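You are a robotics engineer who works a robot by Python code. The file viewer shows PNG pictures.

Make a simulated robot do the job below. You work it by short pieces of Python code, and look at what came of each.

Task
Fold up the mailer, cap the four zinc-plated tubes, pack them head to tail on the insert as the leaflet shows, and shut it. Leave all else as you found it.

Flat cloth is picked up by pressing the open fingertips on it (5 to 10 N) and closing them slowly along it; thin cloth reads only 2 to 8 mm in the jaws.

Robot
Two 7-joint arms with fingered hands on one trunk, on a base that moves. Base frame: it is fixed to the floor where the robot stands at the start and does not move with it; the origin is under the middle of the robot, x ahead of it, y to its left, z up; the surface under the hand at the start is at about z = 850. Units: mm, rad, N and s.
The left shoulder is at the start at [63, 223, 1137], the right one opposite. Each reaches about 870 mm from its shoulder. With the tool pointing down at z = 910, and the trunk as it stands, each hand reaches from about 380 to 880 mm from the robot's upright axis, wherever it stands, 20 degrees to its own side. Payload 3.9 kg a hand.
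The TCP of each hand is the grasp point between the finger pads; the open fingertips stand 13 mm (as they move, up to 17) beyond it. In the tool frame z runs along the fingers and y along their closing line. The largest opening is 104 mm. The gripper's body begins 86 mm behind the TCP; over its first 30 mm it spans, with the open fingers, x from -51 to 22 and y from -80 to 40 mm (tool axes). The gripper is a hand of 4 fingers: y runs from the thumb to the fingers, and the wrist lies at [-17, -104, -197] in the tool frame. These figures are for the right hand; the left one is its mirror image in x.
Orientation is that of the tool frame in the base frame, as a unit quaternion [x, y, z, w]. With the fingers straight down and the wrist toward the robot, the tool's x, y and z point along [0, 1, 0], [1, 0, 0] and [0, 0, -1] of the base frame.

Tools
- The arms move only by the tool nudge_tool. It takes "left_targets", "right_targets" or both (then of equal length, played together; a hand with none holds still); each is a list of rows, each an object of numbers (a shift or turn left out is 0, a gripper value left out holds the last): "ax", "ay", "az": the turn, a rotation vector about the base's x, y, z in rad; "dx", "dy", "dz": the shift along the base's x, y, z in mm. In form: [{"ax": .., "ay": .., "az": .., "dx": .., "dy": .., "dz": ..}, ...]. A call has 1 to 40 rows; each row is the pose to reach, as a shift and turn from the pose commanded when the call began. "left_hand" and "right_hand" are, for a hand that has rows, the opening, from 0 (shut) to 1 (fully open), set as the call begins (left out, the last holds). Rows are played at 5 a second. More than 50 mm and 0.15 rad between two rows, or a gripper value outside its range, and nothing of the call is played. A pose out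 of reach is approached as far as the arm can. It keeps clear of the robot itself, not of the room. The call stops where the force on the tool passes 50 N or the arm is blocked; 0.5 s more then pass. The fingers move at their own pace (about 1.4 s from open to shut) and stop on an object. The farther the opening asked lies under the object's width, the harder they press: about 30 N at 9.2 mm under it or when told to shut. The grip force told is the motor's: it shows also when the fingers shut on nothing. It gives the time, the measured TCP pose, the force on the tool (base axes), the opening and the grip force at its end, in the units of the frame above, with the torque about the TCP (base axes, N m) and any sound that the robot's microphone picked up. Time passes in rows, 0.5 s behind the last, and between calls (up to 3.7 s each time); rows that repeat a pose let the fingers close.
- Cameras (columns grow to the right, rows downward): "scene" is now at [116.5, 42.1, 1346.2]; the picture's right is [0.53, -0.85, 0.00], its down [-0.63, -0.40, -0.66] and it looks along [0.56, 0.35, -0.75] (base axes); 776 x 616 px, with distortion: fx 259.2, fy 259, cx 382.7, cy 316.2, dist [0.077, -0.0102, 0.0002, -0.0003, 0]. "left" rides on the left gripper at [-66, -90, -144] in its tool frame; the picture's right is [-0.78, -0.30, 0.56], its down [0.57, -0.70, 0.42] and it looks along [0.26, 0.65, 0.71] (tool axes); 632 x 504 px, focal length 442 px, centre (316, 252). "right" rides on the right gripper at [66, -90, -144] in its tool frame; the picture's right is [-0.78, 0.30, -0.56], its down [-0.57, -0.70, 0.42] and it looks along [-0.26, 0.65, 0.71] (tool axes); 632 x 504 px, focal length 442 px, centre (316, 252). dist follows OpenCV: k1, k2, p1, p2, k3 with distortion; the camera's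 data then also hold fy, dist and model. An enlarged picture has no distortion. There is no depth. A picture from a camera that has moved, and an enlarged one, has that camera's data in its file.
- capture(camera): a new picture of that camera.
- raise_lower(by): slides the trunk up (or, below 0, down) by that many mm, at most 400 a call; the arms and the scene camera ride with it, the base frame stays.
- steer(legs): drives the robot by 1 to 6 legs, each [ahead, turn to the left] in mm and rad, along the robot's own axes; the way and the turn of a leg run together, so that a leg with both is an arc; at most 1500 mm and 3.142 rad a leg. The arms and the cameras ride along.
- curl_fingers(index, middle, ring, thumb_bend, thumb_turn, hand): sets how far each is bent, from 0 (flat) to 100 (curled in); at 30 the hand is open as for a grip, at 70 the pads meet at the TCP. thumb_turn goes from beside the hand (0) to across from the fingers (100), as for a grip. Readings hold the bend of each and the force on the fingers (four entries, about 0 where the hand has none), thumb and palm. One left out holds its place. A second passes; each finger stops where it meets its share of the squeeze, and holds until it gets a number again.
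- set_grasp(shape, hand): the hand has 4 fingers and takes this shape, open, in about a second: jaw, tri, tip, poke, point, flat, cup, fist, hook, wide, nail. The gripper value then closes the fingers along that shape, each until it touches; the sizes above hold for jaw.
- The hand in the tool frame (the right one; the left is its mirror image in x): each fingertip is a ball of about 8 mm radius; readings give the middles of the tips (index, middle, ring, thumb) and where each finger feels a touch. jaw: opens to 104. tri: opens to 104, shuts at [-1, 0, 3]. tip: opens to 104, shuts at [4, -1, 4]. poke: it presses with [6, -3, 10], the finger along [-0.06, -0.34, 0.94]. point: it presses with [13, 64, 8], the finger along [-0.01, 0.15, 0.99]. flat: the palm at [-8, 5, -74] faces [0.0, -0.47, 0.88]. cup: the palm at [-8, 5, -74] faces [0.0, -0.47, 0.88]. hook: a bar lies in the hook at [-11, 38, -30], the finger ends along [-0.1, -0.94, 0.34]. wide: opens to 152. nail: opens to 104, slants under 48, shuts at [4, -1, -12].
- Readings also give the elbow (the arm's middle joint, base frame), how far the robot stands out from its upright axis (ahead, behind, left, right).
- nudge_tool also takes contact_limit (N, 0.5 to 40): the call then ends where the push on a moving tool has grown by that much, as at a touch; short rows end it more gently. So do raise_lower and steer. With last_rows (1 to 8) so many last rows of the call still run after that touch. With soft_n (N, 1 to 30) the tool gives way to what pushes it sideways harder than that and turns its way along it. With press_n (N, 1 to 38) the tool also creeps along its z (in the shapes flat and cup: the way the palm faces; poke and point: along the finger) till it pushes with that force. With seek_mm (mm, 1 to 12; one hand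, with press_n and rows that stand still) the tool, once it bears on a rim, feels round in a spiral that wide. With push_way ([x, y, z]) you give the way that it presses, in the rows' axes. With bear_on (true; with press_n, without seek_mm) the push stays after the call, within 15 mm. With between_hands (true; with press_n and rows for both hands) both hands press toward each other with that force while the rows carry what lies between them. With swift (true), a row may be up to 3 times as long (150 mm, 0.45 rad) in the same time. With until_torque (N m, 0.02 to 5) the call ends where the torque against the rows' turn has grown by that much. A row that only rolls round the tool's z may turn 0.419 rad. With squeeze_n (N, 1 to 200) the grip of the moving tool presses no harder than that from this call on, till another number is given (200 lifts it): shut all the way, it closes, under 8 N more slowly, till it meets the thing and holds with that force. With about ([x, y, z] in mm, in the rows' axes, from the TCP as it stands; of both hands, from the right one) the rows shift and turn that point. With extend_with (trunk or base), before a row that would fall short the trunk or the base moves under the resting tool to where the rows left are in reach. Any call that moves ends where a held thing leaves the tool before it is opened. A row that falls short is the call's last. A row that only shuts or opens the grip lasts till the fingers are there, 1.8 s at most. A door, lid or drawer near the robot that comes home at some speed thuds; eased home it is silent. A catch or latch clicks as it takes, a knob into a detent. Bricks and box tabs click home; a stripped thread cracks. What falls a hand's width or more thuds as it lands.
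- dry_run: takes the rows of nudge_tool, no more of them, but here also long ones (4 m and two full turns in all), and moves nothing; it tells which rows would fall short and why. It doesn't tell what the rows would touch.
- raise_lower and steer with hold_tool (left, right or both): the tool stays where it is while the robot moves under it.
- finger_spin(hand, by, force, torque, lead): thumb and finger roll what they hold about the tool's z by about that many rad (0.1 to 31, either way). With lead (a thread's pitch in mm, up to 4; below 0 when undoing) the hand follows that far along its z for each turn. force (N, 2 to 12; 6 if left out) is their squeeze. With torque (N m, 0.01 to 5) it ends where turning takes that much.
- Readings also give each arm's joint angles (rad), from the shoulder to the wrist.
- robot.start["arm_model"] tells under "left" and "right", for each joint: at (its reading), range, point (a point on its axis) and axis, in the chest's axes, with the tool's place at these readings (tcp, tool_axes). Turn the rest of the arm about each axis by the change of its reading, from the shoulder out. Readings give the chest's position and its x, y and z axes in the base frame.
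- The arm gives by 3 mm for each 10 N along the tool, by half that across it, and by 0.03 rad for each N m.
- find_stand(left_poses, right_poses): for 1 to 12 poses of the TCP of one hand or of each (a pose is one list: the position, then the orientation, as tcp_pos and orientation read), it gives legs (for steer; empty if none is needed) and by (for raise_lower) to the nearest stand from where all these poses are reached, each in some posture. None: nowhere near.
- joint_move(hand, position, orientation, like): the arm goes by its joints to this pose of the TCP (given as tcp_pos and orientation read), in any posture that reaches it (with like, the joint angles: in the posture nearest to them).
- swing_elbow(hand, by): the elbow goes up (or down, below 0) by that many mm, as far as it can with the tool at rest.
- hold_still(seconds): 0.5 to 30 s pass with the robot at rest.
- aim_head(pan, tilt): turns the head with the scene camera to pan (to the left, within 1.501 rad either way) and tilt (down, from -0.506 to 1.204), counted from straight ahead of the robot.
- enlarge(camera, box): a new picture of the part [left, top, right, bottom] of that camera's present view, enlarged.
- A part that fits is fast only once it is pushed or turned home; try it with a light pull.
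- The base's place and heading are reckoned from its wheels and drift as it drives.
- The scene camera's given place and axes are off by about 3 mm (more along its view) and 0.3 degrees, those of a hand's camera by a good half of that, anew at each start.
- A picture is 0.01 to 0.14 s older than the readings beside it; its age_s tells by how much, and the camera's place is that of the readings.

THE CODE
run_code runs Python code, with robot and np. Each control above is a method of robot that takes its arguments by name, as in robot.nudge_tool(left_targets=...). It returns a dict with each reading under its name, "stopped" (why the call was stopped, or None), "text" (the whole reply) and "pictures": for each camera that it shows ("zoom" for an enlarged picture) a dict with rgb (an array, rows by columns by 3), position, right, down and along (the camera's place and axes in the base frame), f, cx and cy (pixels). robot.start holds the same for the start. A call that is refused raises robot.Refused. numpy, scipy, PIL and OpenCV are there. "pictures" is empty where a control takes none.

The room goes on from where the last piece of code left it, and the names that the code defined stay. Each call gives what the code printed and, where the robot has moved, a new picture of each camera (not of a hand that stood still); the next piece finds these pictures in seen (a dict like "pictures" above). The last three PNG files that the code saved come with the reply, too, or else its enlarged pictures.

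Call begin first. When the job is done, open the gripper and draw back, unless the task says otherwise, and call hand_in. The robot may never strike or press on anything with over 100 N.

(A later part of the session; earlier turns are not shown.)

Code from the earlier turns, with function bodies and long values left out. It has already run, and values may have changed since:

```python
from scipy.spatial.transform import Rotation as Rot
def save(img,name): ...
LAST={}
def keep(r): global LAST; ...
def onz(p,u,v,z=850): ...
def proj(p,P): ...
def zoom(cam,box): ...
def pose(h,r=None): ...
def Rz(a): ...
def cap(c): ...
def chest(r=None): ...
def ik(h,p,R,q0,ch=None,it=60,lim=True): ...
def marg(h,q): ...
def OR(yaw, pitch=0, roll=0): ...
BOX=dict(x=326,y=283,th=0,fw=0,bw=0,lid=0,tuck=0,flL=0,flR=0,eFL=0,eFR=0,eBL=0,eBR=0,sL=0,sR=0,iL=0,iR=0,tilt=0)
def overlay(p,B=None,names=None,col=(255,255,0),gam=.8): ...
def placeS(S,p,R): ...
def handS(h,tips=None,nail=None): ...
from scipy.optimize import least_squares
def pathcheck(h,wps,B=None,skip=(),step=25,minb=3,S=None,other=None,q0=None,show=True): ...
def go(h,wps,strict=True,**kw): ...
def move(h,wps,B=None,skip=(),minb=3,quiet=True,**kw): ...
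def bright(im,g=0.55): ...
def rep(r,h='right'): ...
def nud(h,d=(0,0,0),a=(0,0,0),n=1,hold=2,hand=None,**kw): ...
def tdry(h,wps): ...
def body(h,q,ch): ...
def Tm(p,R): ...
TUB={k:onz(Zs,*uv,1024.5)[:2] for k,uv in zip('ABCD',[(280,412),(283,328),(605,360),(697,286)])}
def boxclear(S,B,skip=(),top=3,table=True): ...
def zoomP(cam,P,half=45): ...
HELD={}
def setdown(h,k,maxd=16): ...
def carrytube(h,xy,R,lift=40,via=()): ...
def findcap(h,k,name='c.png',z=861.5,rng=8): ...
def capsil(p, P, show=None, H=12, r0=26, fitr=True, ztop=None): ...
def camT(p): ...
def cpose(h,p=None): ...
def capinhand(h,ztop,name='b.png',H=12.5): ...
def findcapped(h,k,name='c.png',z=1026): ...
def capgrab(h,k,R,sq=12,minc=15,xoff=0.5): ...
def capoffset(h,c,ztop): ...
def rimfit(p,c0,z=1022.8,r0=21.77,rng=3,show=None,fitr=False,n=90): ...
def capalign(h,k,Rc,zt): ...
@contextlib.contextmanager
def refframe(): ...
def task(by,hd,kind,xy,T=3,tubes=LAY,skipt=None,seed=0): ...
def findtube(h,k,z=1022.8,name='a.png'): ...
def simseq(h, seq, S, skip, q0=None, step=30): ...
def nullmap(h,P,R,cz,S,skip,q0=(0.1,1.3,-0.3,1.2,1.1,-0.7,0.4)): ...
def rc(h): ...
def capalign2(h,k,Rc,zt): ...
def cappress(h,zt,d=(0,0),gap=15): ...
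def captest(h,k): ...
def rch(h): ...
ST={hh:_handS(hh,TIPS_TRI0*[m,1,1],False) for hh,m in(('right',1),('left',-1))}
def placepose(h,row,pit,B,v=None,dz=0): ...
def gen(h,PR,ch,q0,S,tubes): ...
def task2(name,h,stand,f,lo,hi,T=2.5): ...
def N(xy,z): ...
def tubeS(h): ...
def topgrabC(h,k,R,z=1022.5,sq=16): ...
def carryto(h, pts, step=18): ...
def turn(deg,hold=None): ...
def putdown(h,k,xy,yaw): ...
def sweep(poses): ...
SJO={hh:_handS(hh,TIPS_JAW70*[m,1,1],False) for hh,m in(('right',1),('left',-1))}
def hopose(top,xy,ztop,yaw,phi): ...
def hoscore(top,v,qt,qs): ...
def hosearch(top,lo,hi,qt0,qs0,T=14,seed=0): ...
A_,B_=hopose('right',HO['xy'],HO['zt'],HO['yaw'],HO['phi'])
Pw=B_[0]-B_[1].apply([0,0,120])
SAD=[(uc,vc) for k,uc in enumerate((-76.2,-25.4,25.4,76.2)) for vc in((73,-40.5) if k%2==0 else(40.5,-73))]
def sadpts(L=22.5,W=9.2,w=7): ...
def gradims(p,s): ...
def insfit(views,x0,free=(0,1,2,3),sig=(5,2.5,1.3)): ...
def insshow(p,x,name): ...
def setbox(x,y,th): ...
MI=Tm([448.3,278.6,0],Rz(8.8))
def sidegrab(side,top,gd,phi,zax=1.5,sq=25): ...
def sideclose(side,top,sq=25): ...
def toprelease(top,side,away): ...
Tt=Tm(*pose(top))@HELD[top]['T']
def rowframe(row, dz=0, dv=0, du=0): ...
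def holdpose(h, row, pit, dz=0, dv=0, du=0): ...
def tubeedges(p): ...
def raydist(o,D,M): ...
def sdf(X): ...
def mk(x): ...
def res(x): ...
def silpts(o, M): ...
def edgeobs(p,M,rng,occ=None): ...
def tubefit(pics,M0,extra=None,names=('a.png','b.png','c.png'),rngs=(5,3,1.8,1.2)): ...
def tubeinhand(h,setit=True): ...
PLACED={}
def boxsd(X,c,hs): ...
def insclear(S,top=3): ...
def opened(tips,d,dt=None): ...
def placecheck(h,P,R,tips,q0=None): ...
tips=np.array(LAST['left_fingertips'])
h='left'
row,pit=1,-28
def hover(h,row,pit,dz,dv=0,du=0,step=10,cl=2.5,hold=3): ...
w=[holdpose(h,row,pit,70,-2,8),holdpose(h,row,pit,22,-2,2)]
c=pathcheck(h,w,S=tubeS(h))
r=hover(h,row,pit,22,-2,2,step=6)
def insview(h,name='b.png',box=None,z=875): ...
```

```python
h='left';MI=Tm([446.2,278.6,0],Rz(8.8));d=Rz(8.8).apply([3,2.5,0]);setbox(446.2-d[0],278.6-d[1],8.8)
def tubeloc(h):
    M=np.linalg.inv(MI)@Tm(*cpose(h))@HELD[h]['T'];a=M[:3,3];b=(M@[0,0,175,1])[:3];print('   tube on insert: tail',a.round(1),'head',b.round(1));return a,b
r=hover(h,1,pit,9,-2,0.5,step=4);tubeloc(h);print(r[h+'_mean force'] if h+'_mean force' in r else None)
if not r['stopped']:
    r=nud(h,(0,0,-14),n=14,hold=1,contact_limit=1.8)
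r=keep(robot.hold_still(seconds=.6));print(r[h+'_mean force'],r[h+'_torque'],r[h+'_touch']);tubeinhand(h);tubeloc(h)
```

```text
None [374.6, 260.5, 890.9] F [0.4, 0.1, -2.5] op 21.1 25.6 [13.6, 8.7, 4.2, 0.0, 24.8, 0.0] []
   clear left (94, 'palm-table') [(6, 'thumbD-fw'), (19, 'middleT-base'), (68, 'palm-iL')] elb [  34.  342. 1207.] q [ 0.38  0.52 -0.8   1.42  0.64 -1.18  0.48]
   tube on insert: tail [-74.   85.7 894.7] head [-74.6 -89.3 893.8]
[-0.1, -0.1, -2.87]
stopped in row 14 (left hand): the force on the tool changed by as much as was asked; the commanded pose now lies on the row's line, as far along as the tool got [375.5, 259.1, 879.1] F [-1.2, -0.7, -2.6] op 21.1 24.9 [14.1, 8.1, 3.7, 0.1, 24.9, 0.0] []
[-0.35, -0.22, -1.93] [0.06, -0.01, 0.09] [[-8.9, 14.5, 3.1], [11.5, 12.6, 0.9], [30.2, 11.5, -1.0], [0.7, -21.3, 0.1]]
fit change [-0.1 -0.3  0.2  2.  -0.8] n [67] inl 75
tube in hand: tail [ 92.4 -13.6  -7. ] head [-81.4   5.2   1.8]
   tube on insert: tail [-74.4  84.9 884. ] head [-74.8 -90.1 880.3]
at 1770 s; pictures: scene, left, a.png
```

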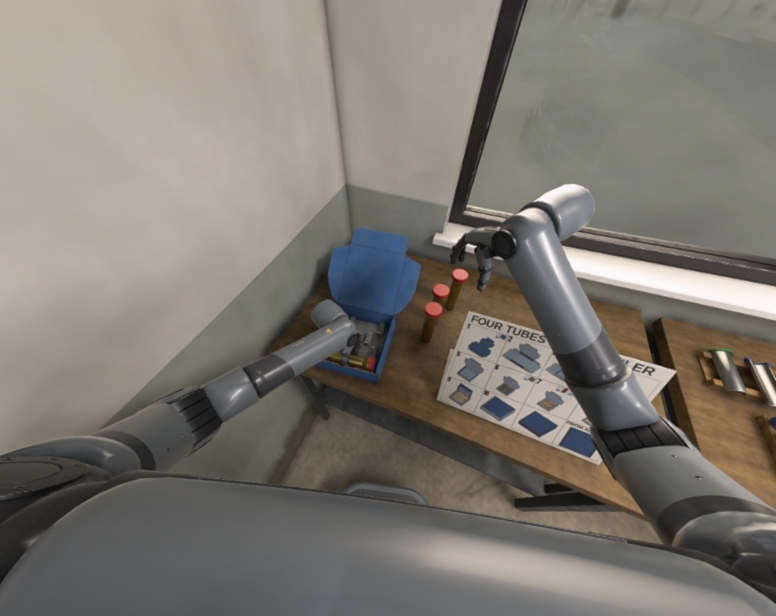

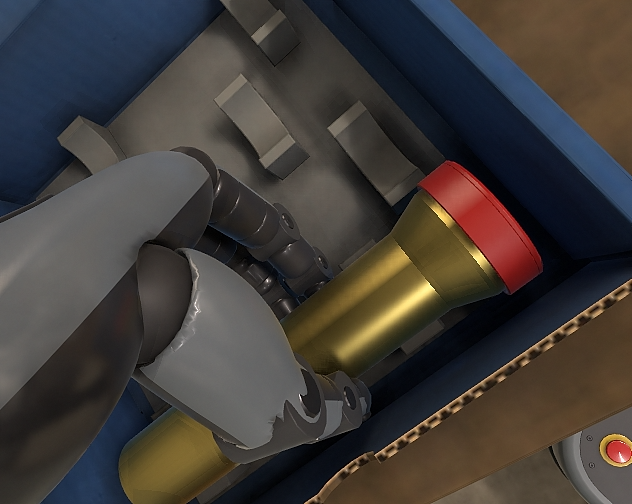

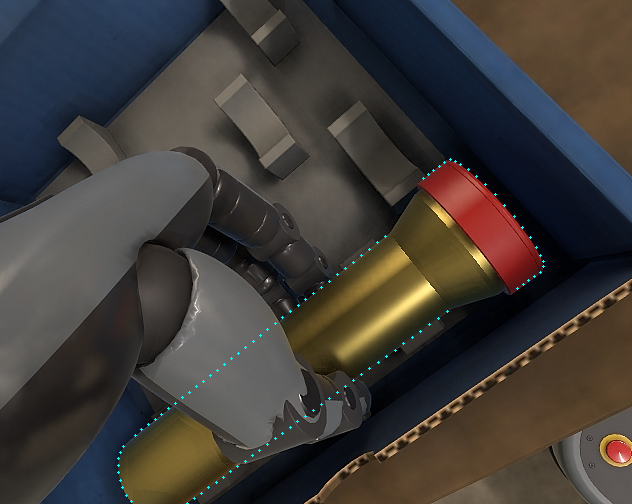

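```python
h='left'
def seat(h,n=9,Ft=1.2):
    for i in range(n):
        r=nud(h,(0,0,-1.0),n=1,hold=4);F=r[h+'_mean force'];Tq=Rz(-8.8).apply(r[h+'_torque']);print('     F',Rz(-8.8).apply(F).round(2),'Tq',Tq.round(2),'z %.1f'%cpose(h)[0][2])
        if F[2]>Ft:break
seat(h);tubeinhand(h);tubeloc(h)
zs=zoomP('scene',(MI@[-60,0,890,1])[:3],half=125);save(zs['rgb'],'b.png')
```

```text
None [375.7, 258.6, 878.9] F [-0.7, 0.0, -0.6] op 21.1 25.1 [13.9, 8.0, 3.3, 0.1, 24.9, 0.0] []
     F [-0.44  0.09 -0.71] Tq [ 0.09 -0.03  0.08] z 878.0
None [375.8, 258.6, 878.6] F [-1.2, -0.1, 2.0] op 21.1 24.8 [13.3, 7.4, 3.2, 0.0, 25.0, 0.0] []
     F [-0.81 -0.17  2.3 ] Tq [0.09 0.01 0.07] z 879.1
fit change [ 0.2  0.6 -0.1 -0.2  0. ] n [67] inl 69
tube in hand: tail [ 92.4 -13.8  -7.4] head [-81.4   4.7   1.1]
   tube on insert: tail [-75.   85.4 885.5] head [-75.1 -89.6 881.7]
at 1773 s; pictures: scene, a.png, b.png
```

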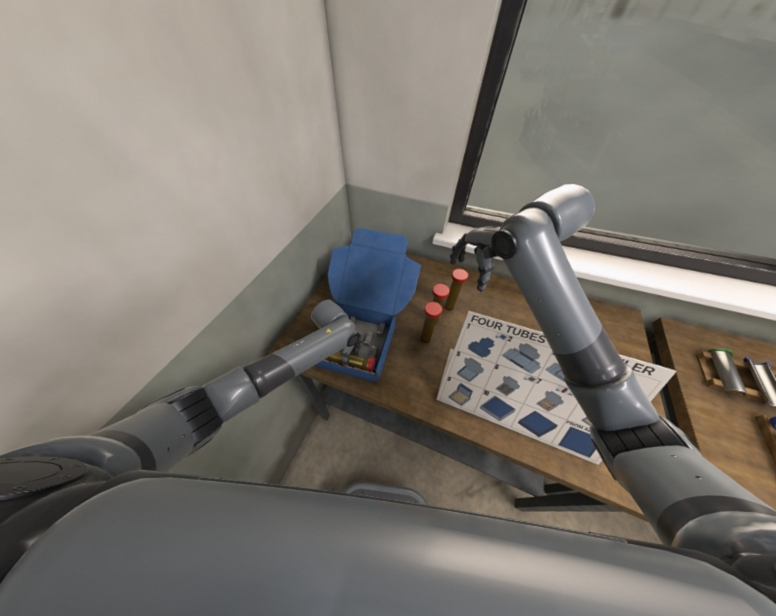

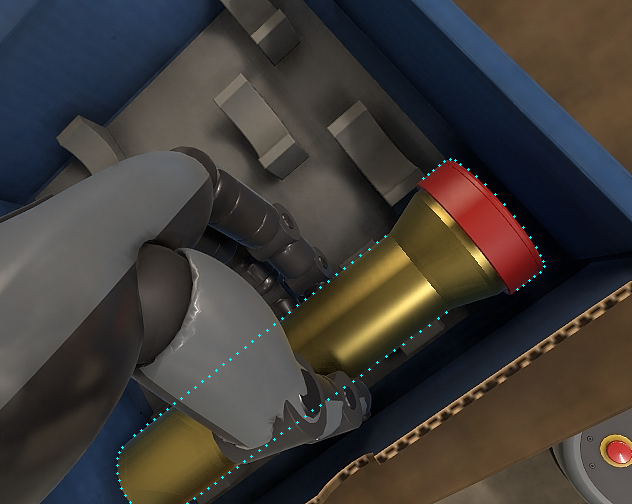

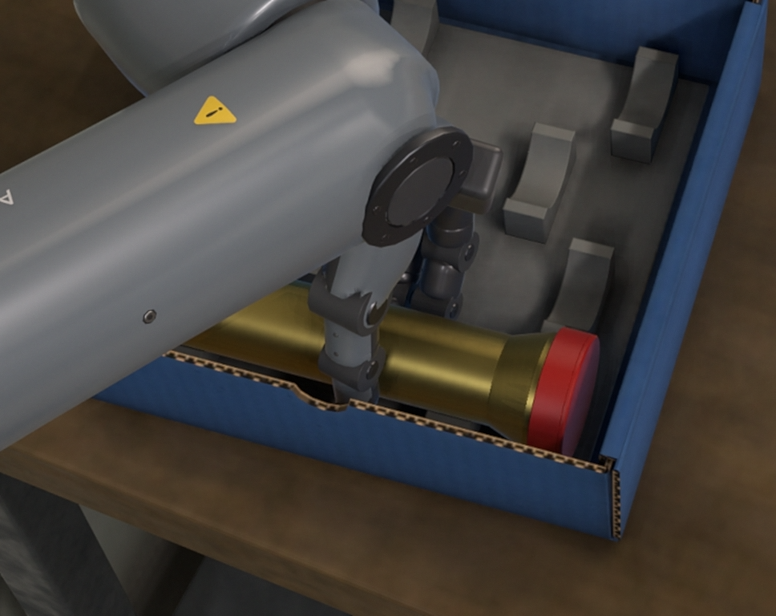

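```python
h='left'
def letgo(h,row,op=0.45,out=60):
    M=Tm(*cpose(h))@HELD[h]['T']
    r=nud(h,(0,0,.8),hand=op,hold=7);print(r[h+'_fingertips'],r[h+'_mean force'],r.get(h+'_touch'));HELD.pop(h)
    c,a=rowframe(row,dv=(np.linalg.inv(MI)@M@[0,0,87.5,1])[1]);x=np.array([0,0,1.]);PLACED[row]=Tm(c-a*87.5,Rot.from_matrix(np.c_[x,np.cross(a,x),a]))
    p0,R0=pose(h);z=R0.apply([0,0,1])
    r=go(h,[(p0-z*24,None)],step=4,quiet=True,contact_limit=3);rep(r,h);assert not r['stopped']
    r=go(h,[(p0-z*out+[0,0,25],None)],step=12,hold=3,quiet=True,contact_limit=3);rep(r,h);assert not r['stopped']
def checkrow(h,row,pics=None):
    M=tubefit(pics or [cap(h)],PLACED[row],lambda M:np.r_[(M[2,3]-885)*1.5,((M@[0,0,175,1])[2]-885)*1.5]);L=np.linalg.inv(MI)@M
    print('row',row,'tail',L[:3,3].round(1),'head',(L@[0,0,175,1])[:3].round(1));return M
letgo(h,1);keep(robot.hold_still(seconds=.5));M=checkrow(h,1)
zs=zoomP('scene',(MI@[-30,0,890,1])[:3],half=140);save(zs['rgb'],'b.png')
```

```text
None [376.9, 258.8, 882.1] F [-3.6, -0.2, 11.8] op 46.7 0.0 [7.5, 7.4, 0.0, 0.0, 2.2, 0.1] []
[[-9.9, 31.6, 4.1], [11.3, 31.1, 3.9], [32.4, 31.8, 0.4], [0.4, -32.0, 3.2]] [-4.01, -0.24, 9.65] [[-5.3, 33.9, 13.1], [12.1, 59.7, -43.4], None, [-4.1, -39.8, 6.2]]
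None [387.8, 262.4, 900.4] F [0.1, 1.2, -0.4] op 47.9 0.1 [0.1, 0.0, 0.1, 0.0, 0.0, 0.0] []
None [403.8, 263.5, 958.8] F [-0.5, -0.3, -0.1] op 46.9 0.1 [0.1, 0.0, 0.1, 0.0, 0.0, 0.0] []
fit change [-0.5  0.6 -0.  -1.6  0. ] n [19] inl 17
row 1 tail [-75.3  85.4 885. ] head [-78.1 -89.6 885. ]
at 1782 s; pictures: scene, left, a.png, b.png
```

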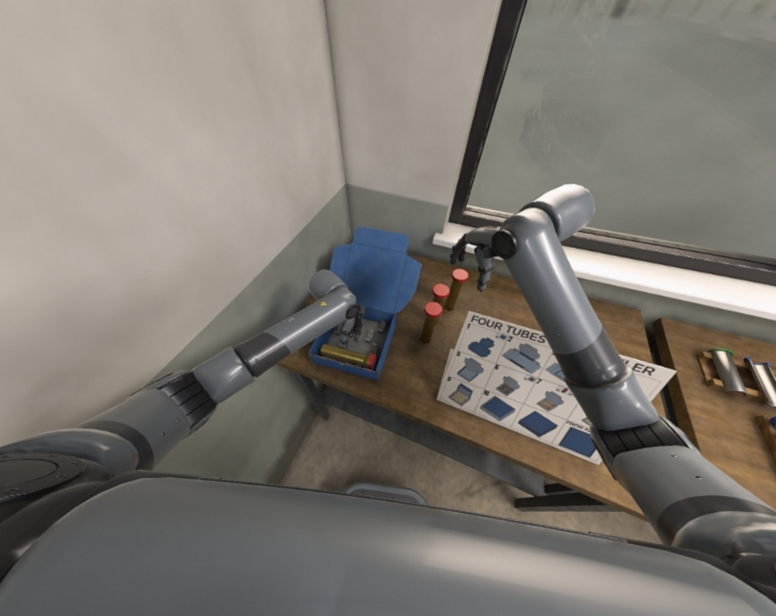

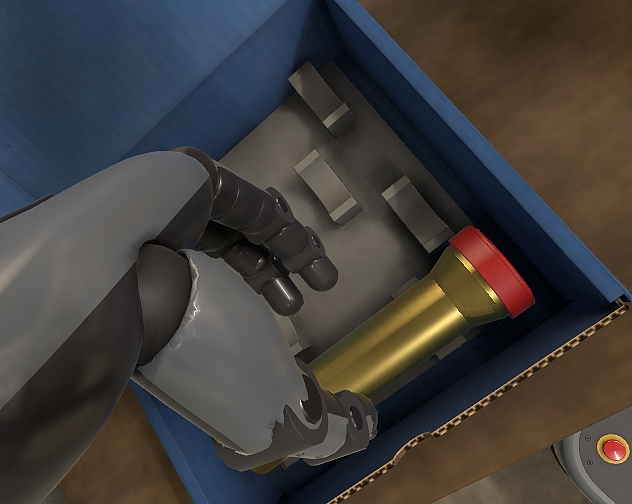

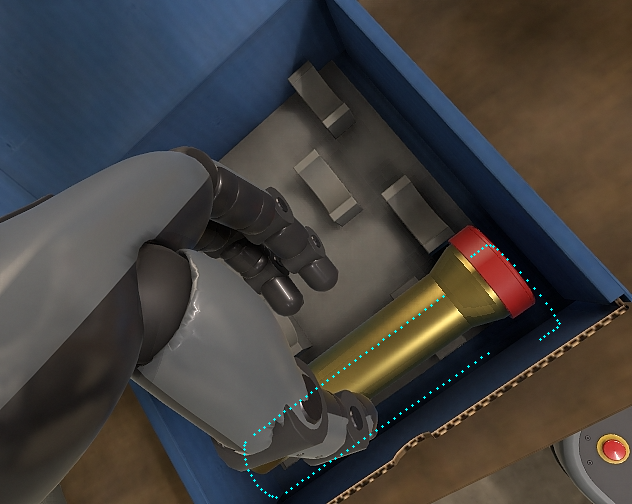

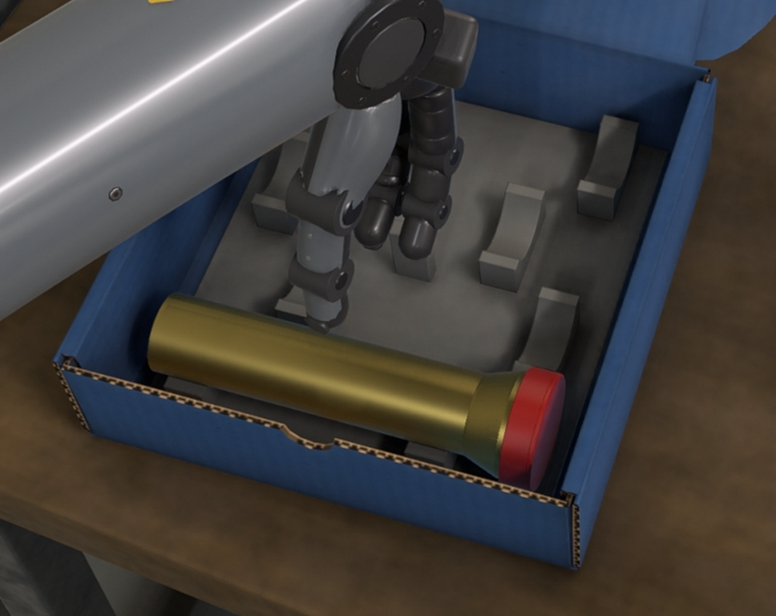

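```python
h='left'
move(h,[(np.array([400,285,1090.]),OR(10,-20))],step=15,hold=3,hand=0.6);rc(h);keep(robot.hold_still(seconds=.5))
def insfind(h,box,rng=(-4,0,4,8,12,16),z=875):
    p=zoom(h,box) if box else cap(h);th=np.degrees(np.arctan2(MI[1,0],MI[0,0]))
    rs=[insfit([p],[MI[0,3]+a,MI[1,3]+b,th,z,22.5,9.1,5.5],free=(0,1,2),sig=(2.,1.0)) for a in rng for b in(-4,3)];rs.sort(key=lambda t:-t[1]);x=rs[0][0]
    insshow(p,x,'b.png');print('insert',[(t[0][:3].round(1).tolist(),round(t[1])) for t in rs[:5]]);return x,p
pL=cap(h);uv=proj(pL,(MI@[0,0,875,1])[:3]);print(uv)
x0=int(np.clip(uv[0]-175,0,632-350));y0=int(np.clip(uv[1]-140,0,504-280));x,pz=insfind(h,[x0,y0,x0+350,y0+280])
save(overlay(pL),'a.png')
```

```text
left box (74, 'thumbT-fw') other (215, 'cam/cam') room (101, 'elbow-wall') marg (0.45, 6) e0
   clear left (103, 'elbow-wall') [(103, 'elbow-WALL'), (158, 'ringT-iL'), (158, 'ringT-tL')] elb [  34.  387. 1240.] q [ 0.42  0.68 -0.59  1.92  0.64 -1.58  0.66]
[412.41343269 280.40038969]
insert [([460.3, 278.9, 8.2], 190), ([460.2, 278.9, 8.2], 190), ([455.4, 278.5, 8.0], 143), ([457.9, 277.4, 10.8], 139), ([462.6, 281.5, 10.8], 133)]
at 1785 s; pictures: scene, left, b.png, a.png
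```

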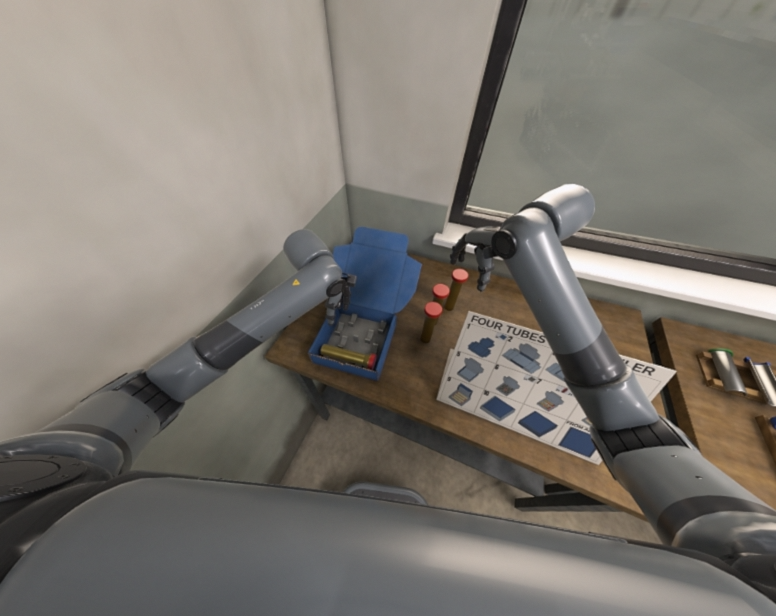

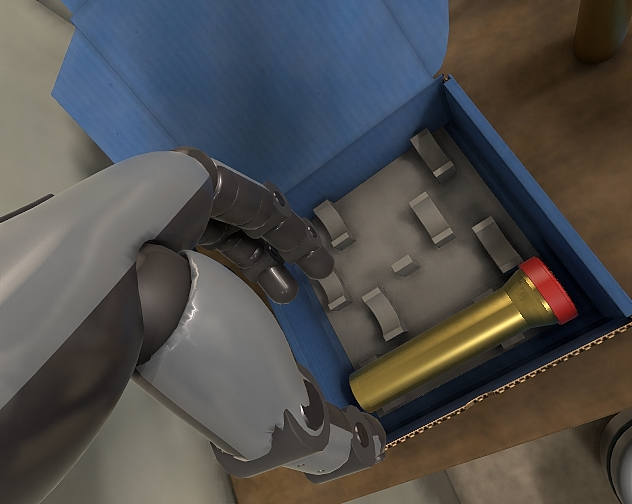

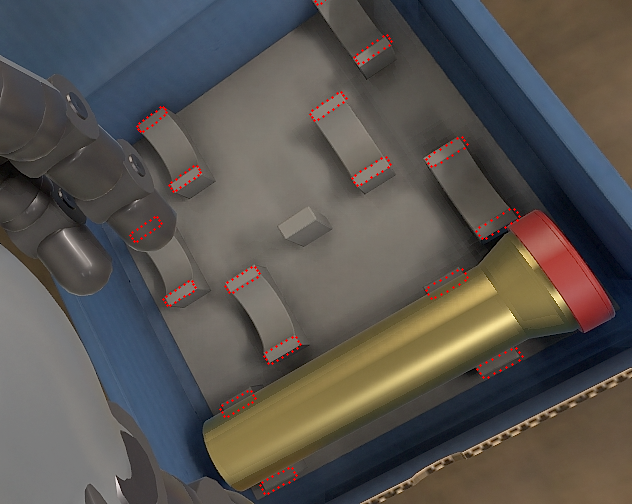

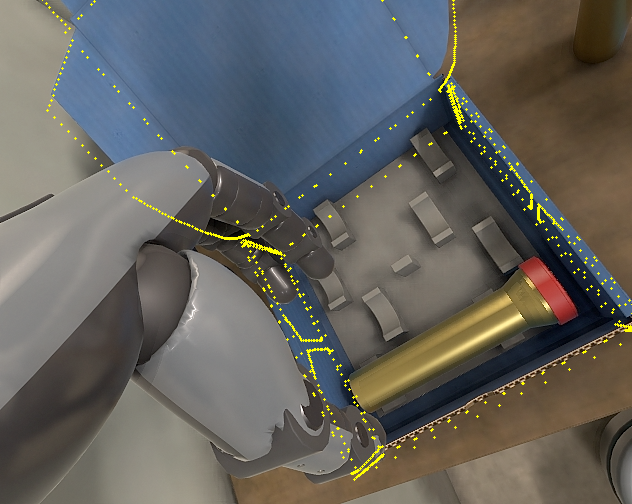

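```python
h='left';MI=Tm([x[0],x[1],0],Rz(x[2]))
c,a=rowframe(1,dv=-2);xx=np.array([0,0,1.]);PLACED[1]=Tm(c-a*87.5,Rot.from_matrix(np.c_[xx,np.cross(a,xx),a]));M=checkrow(h,1)
za=zoom(h,[370,55,510,167]);zb=zoom(h,[492,270,632,382]);zc=zoom(h,[370,370,490,466])
save(bright(za['rgb'],.6),'a.png');save(bright(zb['rgb'],.6),'b.png');save(bright(zc['rgb'],.6),'c.png')
```

```text
fit change [ 2.5 -1.3 -0.5  0.  -3.7] n [85] inl 50
row 1 tail [-74.9  85.9 891.6] head [-74.8 -89.  885. ]
at 1785 s; pictures: a.png, b.png, c.png
```

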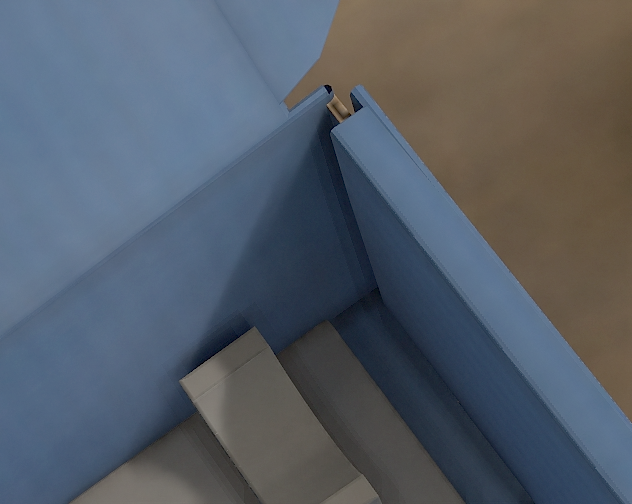

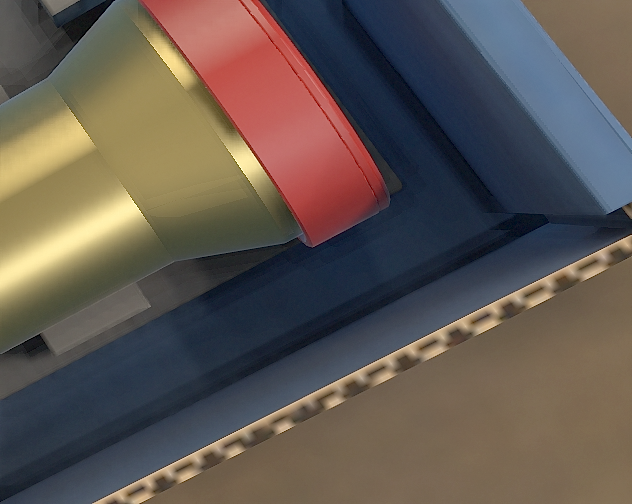

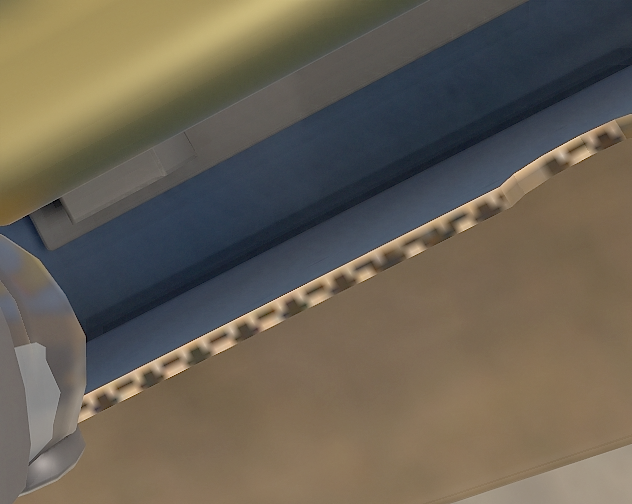

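```python
h='left'
PLACED[1]=Tm(c-a*87.5,Rot.from_matrix(np.c_[xx,np.cross(a,xx),a]))
# box pose from wall points
Pf=[onz(zb,300,411,918),onz(zb,620,249,918),onz(zc,100,400,918),onz(zc,480,207,918)];Pr=[onz(za,335,131,920),onz(za,615,500,920)]
L=lambda P:(np.linalg.inv(MI)@np.r_[P,1])[:3].round(1)
print('front top',[L(P) for P in Pf],'right inner top',[L(P) for P in Pr],'back floor',L(onz(za,378,290,852.5)),'plate corner',L(onz(za,329,321,855.5)),L(onz(zb,400,188,855.5)),L(onz(zc,48,250,855.5)))
keep(robot.set_grasp(shape='tip',hand=h));r=nud(h,hand=0.3,squeeze_n=200,hold=6);print(r['left_fingertips'])
thI=np.degrees(np.arctan2(MI[1,0],MI[0,0]));Rp=OR(thI);Pp=(MI@[-1.5,0,884,1])[:3]-Rp.apply([-4,0,0])
print(placecheck(h,Pp,Rp,np.array(r['left_fingertips'])))
```

```text
front top [array([-119.1,  -58.5,  918. ]), array([-118.9, -105.8,  918. ]), array([-119. ,   74.4,  918. ]), array([-118.8,   13.5,  918. ])] right inner top [array([  97. , -107.7,  920. ]), array([  11.7, -106.5,  920. ])] back floor [  99.  -106.3  852.5] plate corner [ 98.3 -94.8 855.5] [-99.8 -93.9 855.5] [-99.5  94.2 855.5]
None [399.6, 285.4, 1090.4] F [-0.3, -0.4, -0.7] op 32.7 0.0 [0.0, 0.0, 0.0, 0.0, 0.0, 0.0] []
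[[-10.3, 21.9, 4.0], [11.0, -4.3, -44.9], [30.1, -7.0, -54.2], [-0.1, -24.2, 2.2]]
([(20, 'indexT-base'), (47, 'indexP-bw')], [(8.9, 'indexT-post'), (14.2, 'thumbD-row1')], [(66, 'palm-iL')], (0.85, 2), 0)
at 1789 s; pictures: scene, left
```

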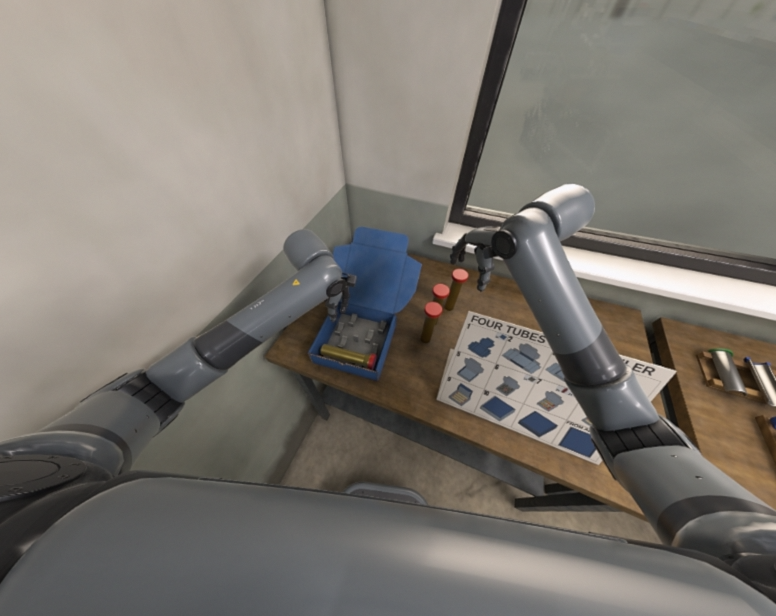

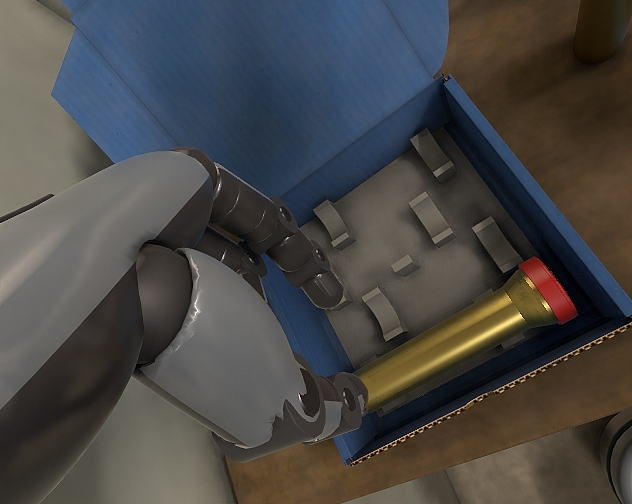

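```python
h='left';d=Rz(thI).apply([9,2,0]);setbox(MI[0,3]-1.5-d[0],MI[1,3]-d[1],thI)
move(h,[(Pp+[0,0,45],Rp)],step=18);rc(h)
r=go(h,[(Pp,Rp)],step=6,hold=2,quiet=True,contact_limit=2);rep(r,h);assert not r['stopped']
r=nud(h,hand=0.0,squeeze_n=8,hold=9);print(r.get('left_touch'),r['left_fingertips'],r['left_mean force'])
z1=zoom(h,[330,0,632,242]);save(bright(z1['rgb'],.7),'a.png')
```

```text
left box (64, 'indexD-bw') other (223, 'cam/cam') room (107, 'elbow-wall') marg (0.53, 6) e0
   clear left (139, 'palm-table') [(64, 'indexD-bw'), (64, 'indexD-lid'), (66, 'indexT-base')] elb [  14.  339. 1196.] q [ 0.3   0.52 -0.76  1.48  0.18 -0.82  0.71]
None [459.3, 284.5, 883.2] F [0.1, 0.4, 0.1] op 32.7 0.0 [0.0, 0.0, 0.1, 0.0, 0.1, 0.1] []
None [459.2, 284.5, 882.9] F [0.8, -0.3, 0.5] op 5.4 7.9 [7.3, 0.0, 0.0, 0.0, 7.2, 0.0] []
[[-6.9, 3.0, 4.0], None, None, [0.1, -4.6, 2.6]] [[-7.1, 8.1, 3.7], [10.5, -1.7, -56.8], [29.3, -5.1, -64.1], [0.5, -11.2, 2.7]] [0.17, 0.09, 0.27]
at 1797 s; pictures: scene, left, a.png
```

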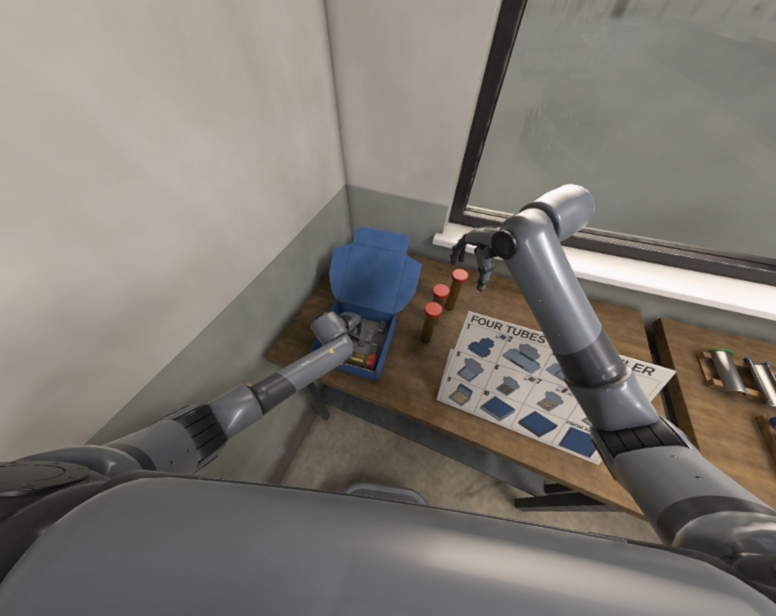

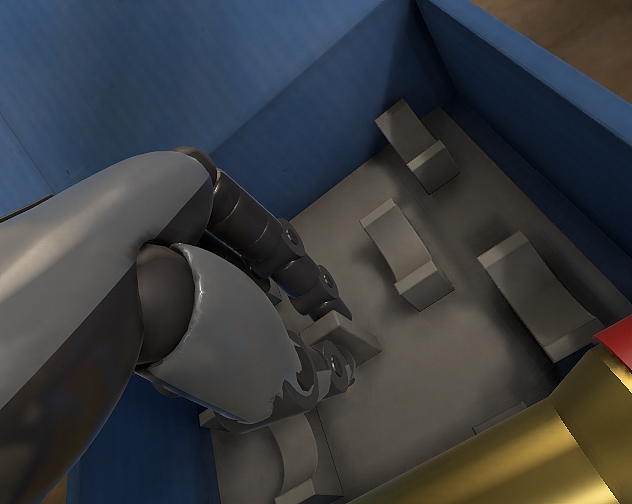

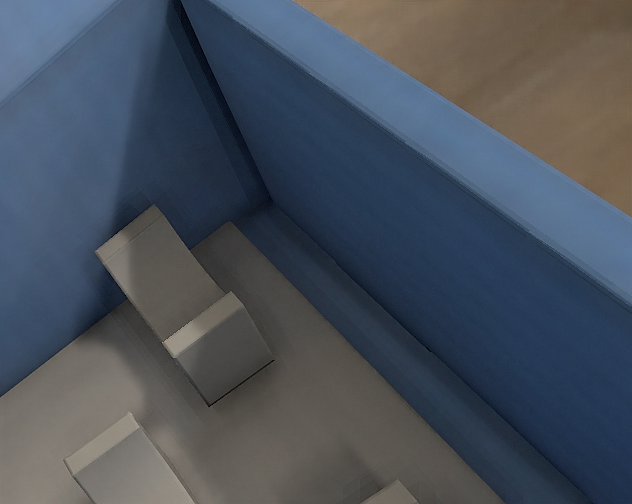

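```python
h='left';u=MI[:3,0]
r=nud(h,tuple(-5.5*u+[0,0,.4]),n=5,hold=3);print(r['left_mean force'],r['left_torque'])
z1=zoom(h,[330,0,632,242]);save(bright(z1['rgb'],.7),'c.png')
r=nud(h,hand=0.25,hold=6)
r=go(h,[(pose(h)[0]+[0,0,45],None)],step=10,quiet=True,contact_limit=2.5);assert not r['stopped']
move(h,[(np.array([400,285,1090.]),OR(10,-20))],step=18,hold=3);keep(robot.hold_still(seconds=.5))
pL=cap(h);uv=proj(pL,(MI@[0,0,875,1])[:3]);x0=int(np.clip(uv[0]-175,0,632-350));y0=int(np.clip(uv[1]-140,0,504-280));x,pz=insfind(h,[x0,y0,x0+350,y0+280],rng=(-10,-7,-4,-1))
save(overlay(pL),'a.png')
```

```text
None [453.6, 283.3, 882.8] F [0.8, -0.6, 0.8] op 5.4 8.3 [7.5, 0.0, 0.0, 0.1, 6.5, 0.1] []
[1.19, -0.29, -0.23] [-0.02, -0.03, 0.1]
None [453.2, 283.3, 883.3] F [-0.7, 0.9, 0.4] op 25.1 0.1 [0.0, 0.0, 0.0, 0.0, 0.0, 0.0] []
left box (81, 'thumbD-fw') other (214, 'cam/cam') room (100, 'elbow-wall') marg (0.44, 6) e0
insert [([452.2, 279.1, 6.9], 172), ([452.2, 279.1, 6.9], 172), ([452.4, 279.1, 6.8], 172), ([450.3, 281.7, 9.5], 140), ([457.4, 279.4, 7.2], 140)]
at 1807 s; pictures: scene, left, c.png, b.png, a.png
```

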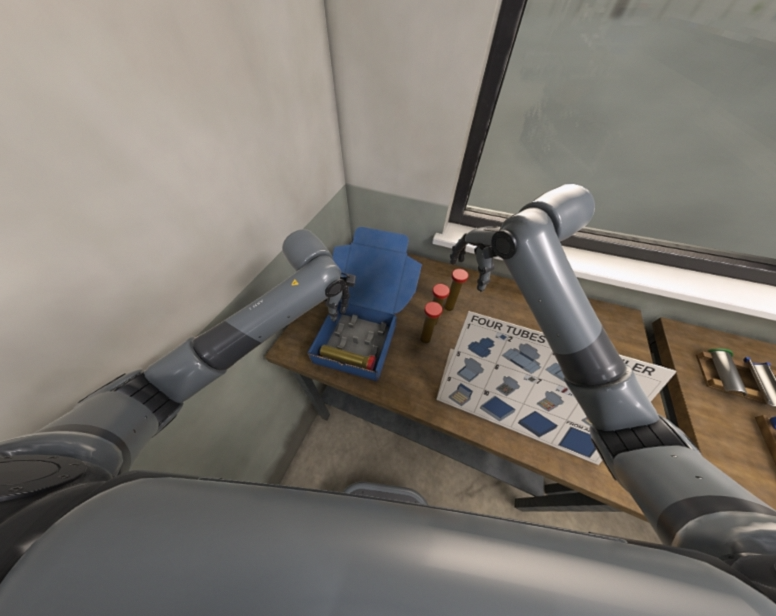

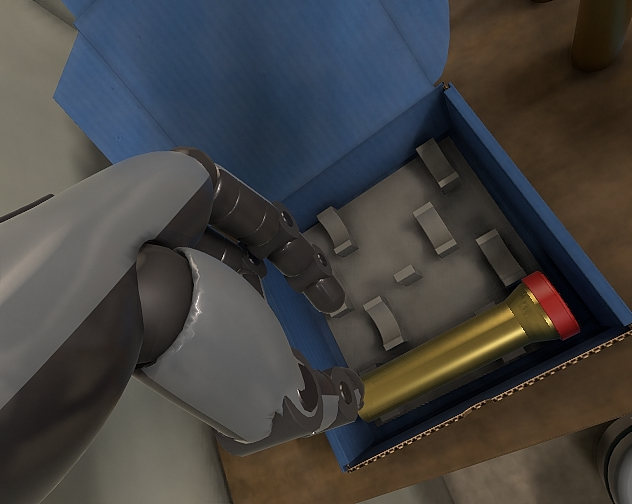

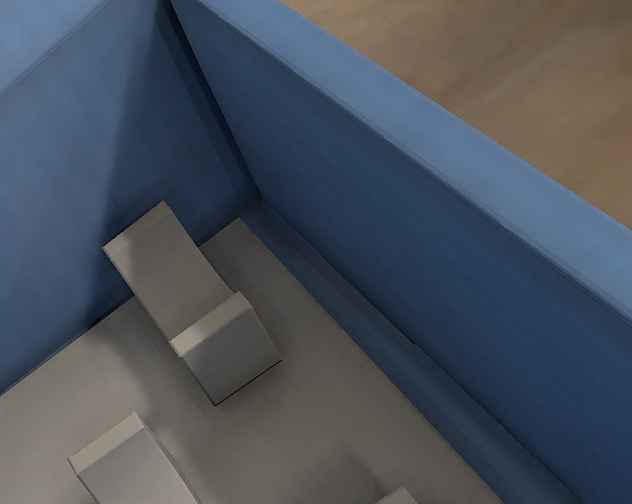

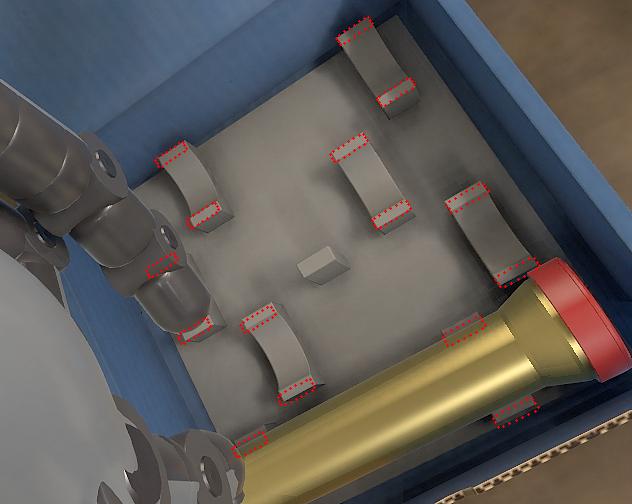

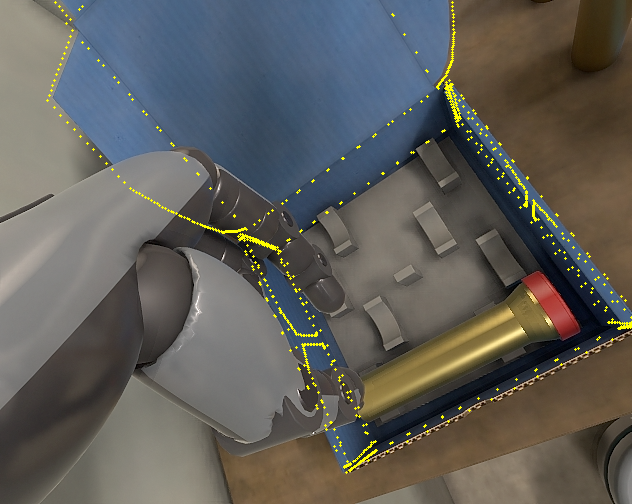

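```python
h='left';MI=Tm([x[0],x[1],0],Rz(x[2]))
def frontline(p,z=918):
    # centre line of the front wall's cut edge (tan, corrugated), in the insert frame
    im=p['rgb'].astype(float);tan=((im[...,0]-im[...,2])>45)&(im[...,0]>135)&(im[...,0]-im[...,1]<60)&(im[...,0]-im[...,1]>15)
    vv,uu=np.nonzero(tan);P=np.array([onz(p,a,b,z) for a,b in zip(uu[::2],vv[::2])]);L=(np.linalg.inv(MI)@np.c_[P,np.ones(len(P))].T).T
    ok=(np.abs(L[:,0]+112)<12)&(np.abs(L[:,1])>18)&(np.abs(L[:,1])<104);L=L[ok]
    s=least_squares(lambda c:L[:,0]-c[0]-c[1]*L[:,1],[-112,0],loss='cauchy',f_scale=1.5);print('front wall: u %.1f slope %.2f deg n %d v %.0f..%.0f'%(s.x[0],np.degrees(s.x[1]),len(L),L[:,1].min(),L[:,1].max()));return s.x
zf=zoom(h,[340,270,632,504]);frontline(zf)
za=zoom(h,[370,60,510,172]);zb=zoom(h,[270,160,410,272]);save(bright(za['rgb'],.6),'a.png');save(bright(zb['rgb'],.6),'b.png');save(bright(zf['rgb'],.6),'c.png')
```

```text
front wall: u -112.9 slope -1.04 deg n 787 v -104..104
at 1807 s; pictures: a.png, b.png, c.png
```

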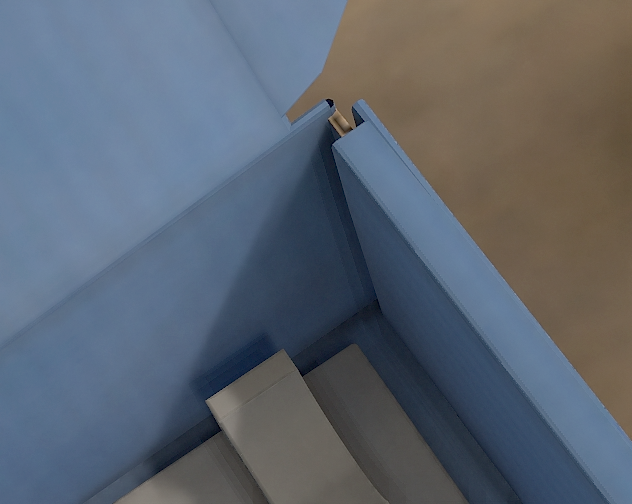

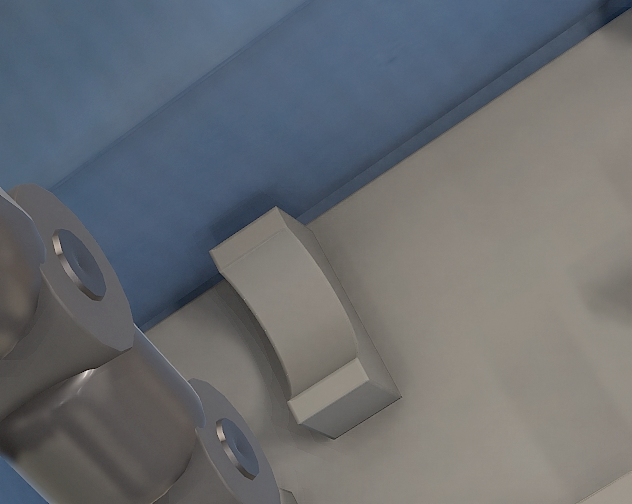

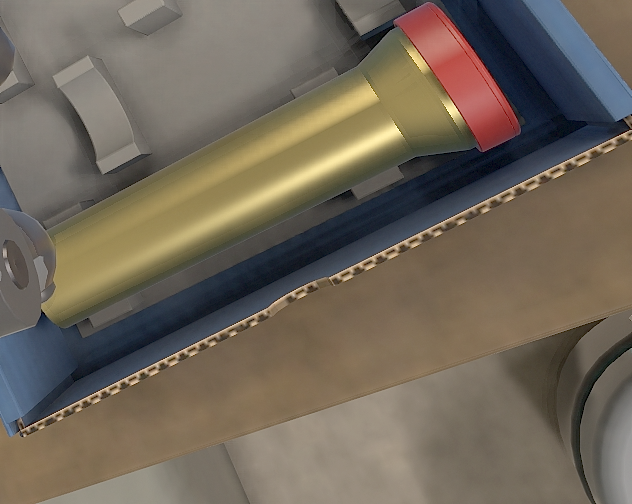

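```python
thI=x[2];d=Rz(thI).apply([2.9,2,0]);setbox(MI[0,3]-1-d[0],MI[1,3]-d[1],thI+1.04);MI[0,3]-=1
def setrow(row,dv):
    c,a=rowframe(row,dv=dv);xx=np.array([0,0,1.]);PLACED[row]=Tm(c-a*87.5,Rot.from_matrix(np.c_[xx,np.cross(a,xx),a]))
setrow(1,-2)
for n,p_,r_ in handS('left',np.array([[-9.9,31.6,4.1],[11.3,31.1,3.9],[32.4,31.8,.4],[.4,-32,3.2]])):
    if n[:6]=='middle' or n[:5]=='thumb':print(n,p_.round(1),r_)
h='left';keep(robot.set_grasp(shape='jaw',hand=h))
w=[(Pw+[0,-30,40],B_[1]),(Pw,B_[1])];c=pathcheck(h,w,S=SJO[h]);print(c['q'].round(2));assert c['ok']
t=tdry(h,w);assert 'every row' in t,t
r=go(h,w[:1],step=20,quiet=True,hand=0.8);rc(h);r=go(h,w[1:],step=20,quiet=True);rc(h)
h='right'
for cz in (1440,1390):
  for yaw in (10,25,40):print(cz,yaw,*simseq('right',[(N(TUB['C'],1130),OR(yaw),cz),(N(TUB['C'],1022),OR(yaw),None)],ST['right'],[('','tubeC')]))
```

```text
middleK [ 11.  31. -80.] 12
middle1 [ 11.1  37.2 -64.9] 10
middle1 [ 11.1  43.4 -49.8] 10
middleP [ 11.2  49.6 -34.7] 10
middle2 [ 11.2  45.9 -21.2] 9
middleD [11.3 42.2 -7.7] 9
middleT [11.3 31.1  3.9] 8
thumbK [-12. -28. -98.] 14
thumb1 [-10.1 -33.7 -82.4] 17
thumb1 [ -8.1 -39.3 -66.9] 16
thumbP [ -6.2 -45.  -51.3] 12
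thumb2 [ -4.2 -43.  -34.6] 10
thumbD [ -2.1 -41.  -17.8] 10
thumb3 [ -0.9 -36.5  -7.3] 8
thumbT [  0.4 -32.    3.2] 8
left box (88, 'wristback-WALL') other (221, 'cam/cam') room (88, 'wristback-wall') marg (0.5, 6) e0
[-0.09  0.23  0.08  1.61  1.82 -1.09 -0.02]
   clear left (118, 'wristback-wall') [(118, 'wristback-WALL'), (149, 'palm-fw'), (152, 'wrist-sL')] elb [ -90.  244. 1158.] q [-0.16  0.22  0.02  1.83  1.72 -1.    0.12]
   clear left (87, 'wristback-wall') [(87, 'wristback-WALL'), (107, 'palm-fw'), (110, 'palm-iL')] elb [ -72.  254. 1157.] q [-0.08  0.22  0.09  1.61  1.81 -1.09 -0.02]
1440 10 (27, 'thumbD-tubeD') (0.43, 4) 0 [ 0.99  0.16 -0.55  0.47  0.29 -0.76  0.65] [ 334. -137. 1303.]
1440 25 (38, 'thumbD-tubeD') (0.44, 4) 0 [ 1.    0.2  -0.51  0.47  0.54 -0.71  0.21] [ 341. -145. 1309.]
1440 40 (50, 'thumbD-tubeD') (0.33, 4) 2 [ 1.18  0.31 -1.25  0.36  1.58 -0.58 -0.22] [ 360. -147. 1347.]
1390 10 (27, 'thumbD-tubeD') (0.46, 6) 0 [ 0.93  0.24 -0.51  0.74  0.28 -0.95  0.65] [ 337. -165. 1244.]
1390 25 (38, 'thumbD-tubeD') (0.46, 6) 0 [ 0.93  0.28 -0.48  0.76  0.48 -0.9   0.27] [ 341. -175. 1247.]
1390 40 (39, 'thumbT-LEAF') (0.46, 6) 0 [ 0.99  0.29 -0.44  0.66  0.74 -0.88 -0.15] [ 351. -172. 1264.]
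at 1812 s; pictures: scene, left
```

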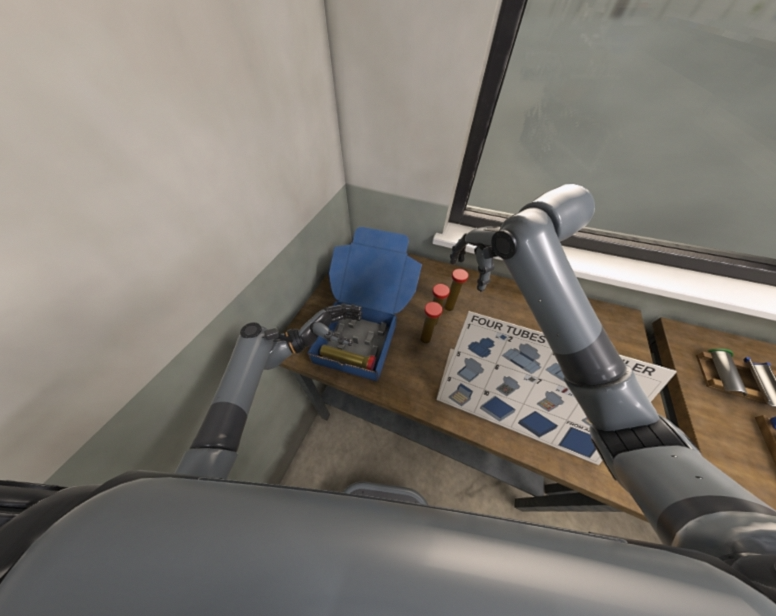

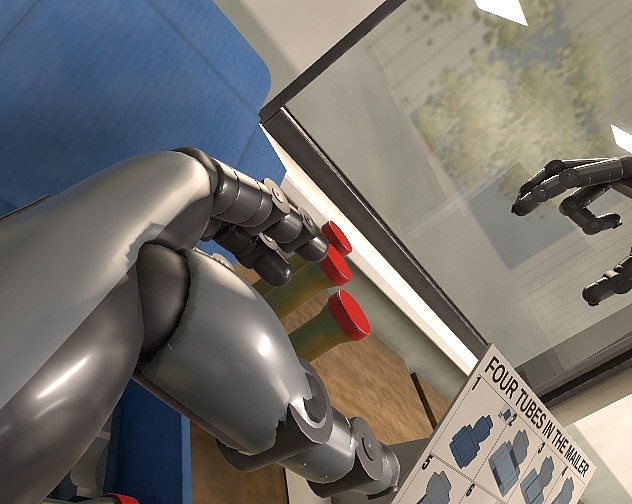

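```python
h='right'
move(h,[(N((700,20),1190),OR(30))],step=20,hand=0.76);rc(h)
r=keep(robot.raise_lower(by=-35));rc('left')
move(h,[(N(TUB['C'],1064),OR(28))],step=15);rc(h)
topgrabC(h,'C',OR(28),sq=16);rc(h)
r=keep(robot.raise_lower(by=35));rc('left')
carryto(h,[((745,20),200,30),((600,50),200,45),((470,100),200,70),((420,110),126,80)],step=14)
r=keep(robot.hold_still(seconds=1));rep(r,h)
Tt=sidegrab('left','right',66,-76,zax=2.0)
zs=zoomP('scene',(Tt@np.array([0,0,100,1]))[:3],half=110);save(zs['rgb'],'b.png')
```

```text
right box (88, 'thumbT-LEAF') other (269, 'indexT/indexT') room (159, 'fore-leaf') marg (0.49, 6) e0
   clear right (160, 'fore-leaf') [(144, 'thumbT-LEAF'), (152, 'indexT-tubeC'), (159, 'thumbT-tubeD')] elb [ 336. -227. 1283.] q [ 0.8   0.41 -0.38  1.34  0.51 -1.31  0.29]
   clear left (88, 'wristback-wall') [(72, 'palm-fw'), (78, 'flange-sL'), (78, 'palm-iL')] elb [ -73.  258. 1126.] q [-0.09  0.23  0.08  1.61  1.82 -1.09 -0.02]
right box (31, 'indexT-tubeC') other (288, 'cam/indexT') room (89, 'fore-leaf') marg (0.71, 2) e0
   clear right (88, 'fore-leaf') [(29, 'indexT-tubeC'), (53, 'thumbT-tubeD'), (88, 'fore-LEAF')] elb [ 344. -180. 1266.] q [ 0.94  0.3  -0.45  0.82  0.52 -0.96  0.21]
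capped C [746.3  23.4] r 26.28 inl 46 moved [-0.9 -4.5]
Traceback (most recent call last):
  File "code324", line 5, in <module>
    topgrabC(h,'C',OR(28),sq=16);rc(h)
    ~~~~~~~~^^^^^^^^^^^^^^^^^^^^
  File "code287", line 7, in topgrabC
    keep(robot.hold_still(seconds=.5));c=findcapped(h,k,z=1024.5);P=np.r_[c,z]-R.apply([0,-1.2,0])
                                         ~~~~~~~~~~^^^^^^^^^^^^^^
  File "code243", line 11, in findcapped
    else:raise Exception('fit')
         ^^^^^^^^^^^^^^^^^^^^^^
Exception: fit
at 1818 s; pictures: scene, right, left, c.png
```

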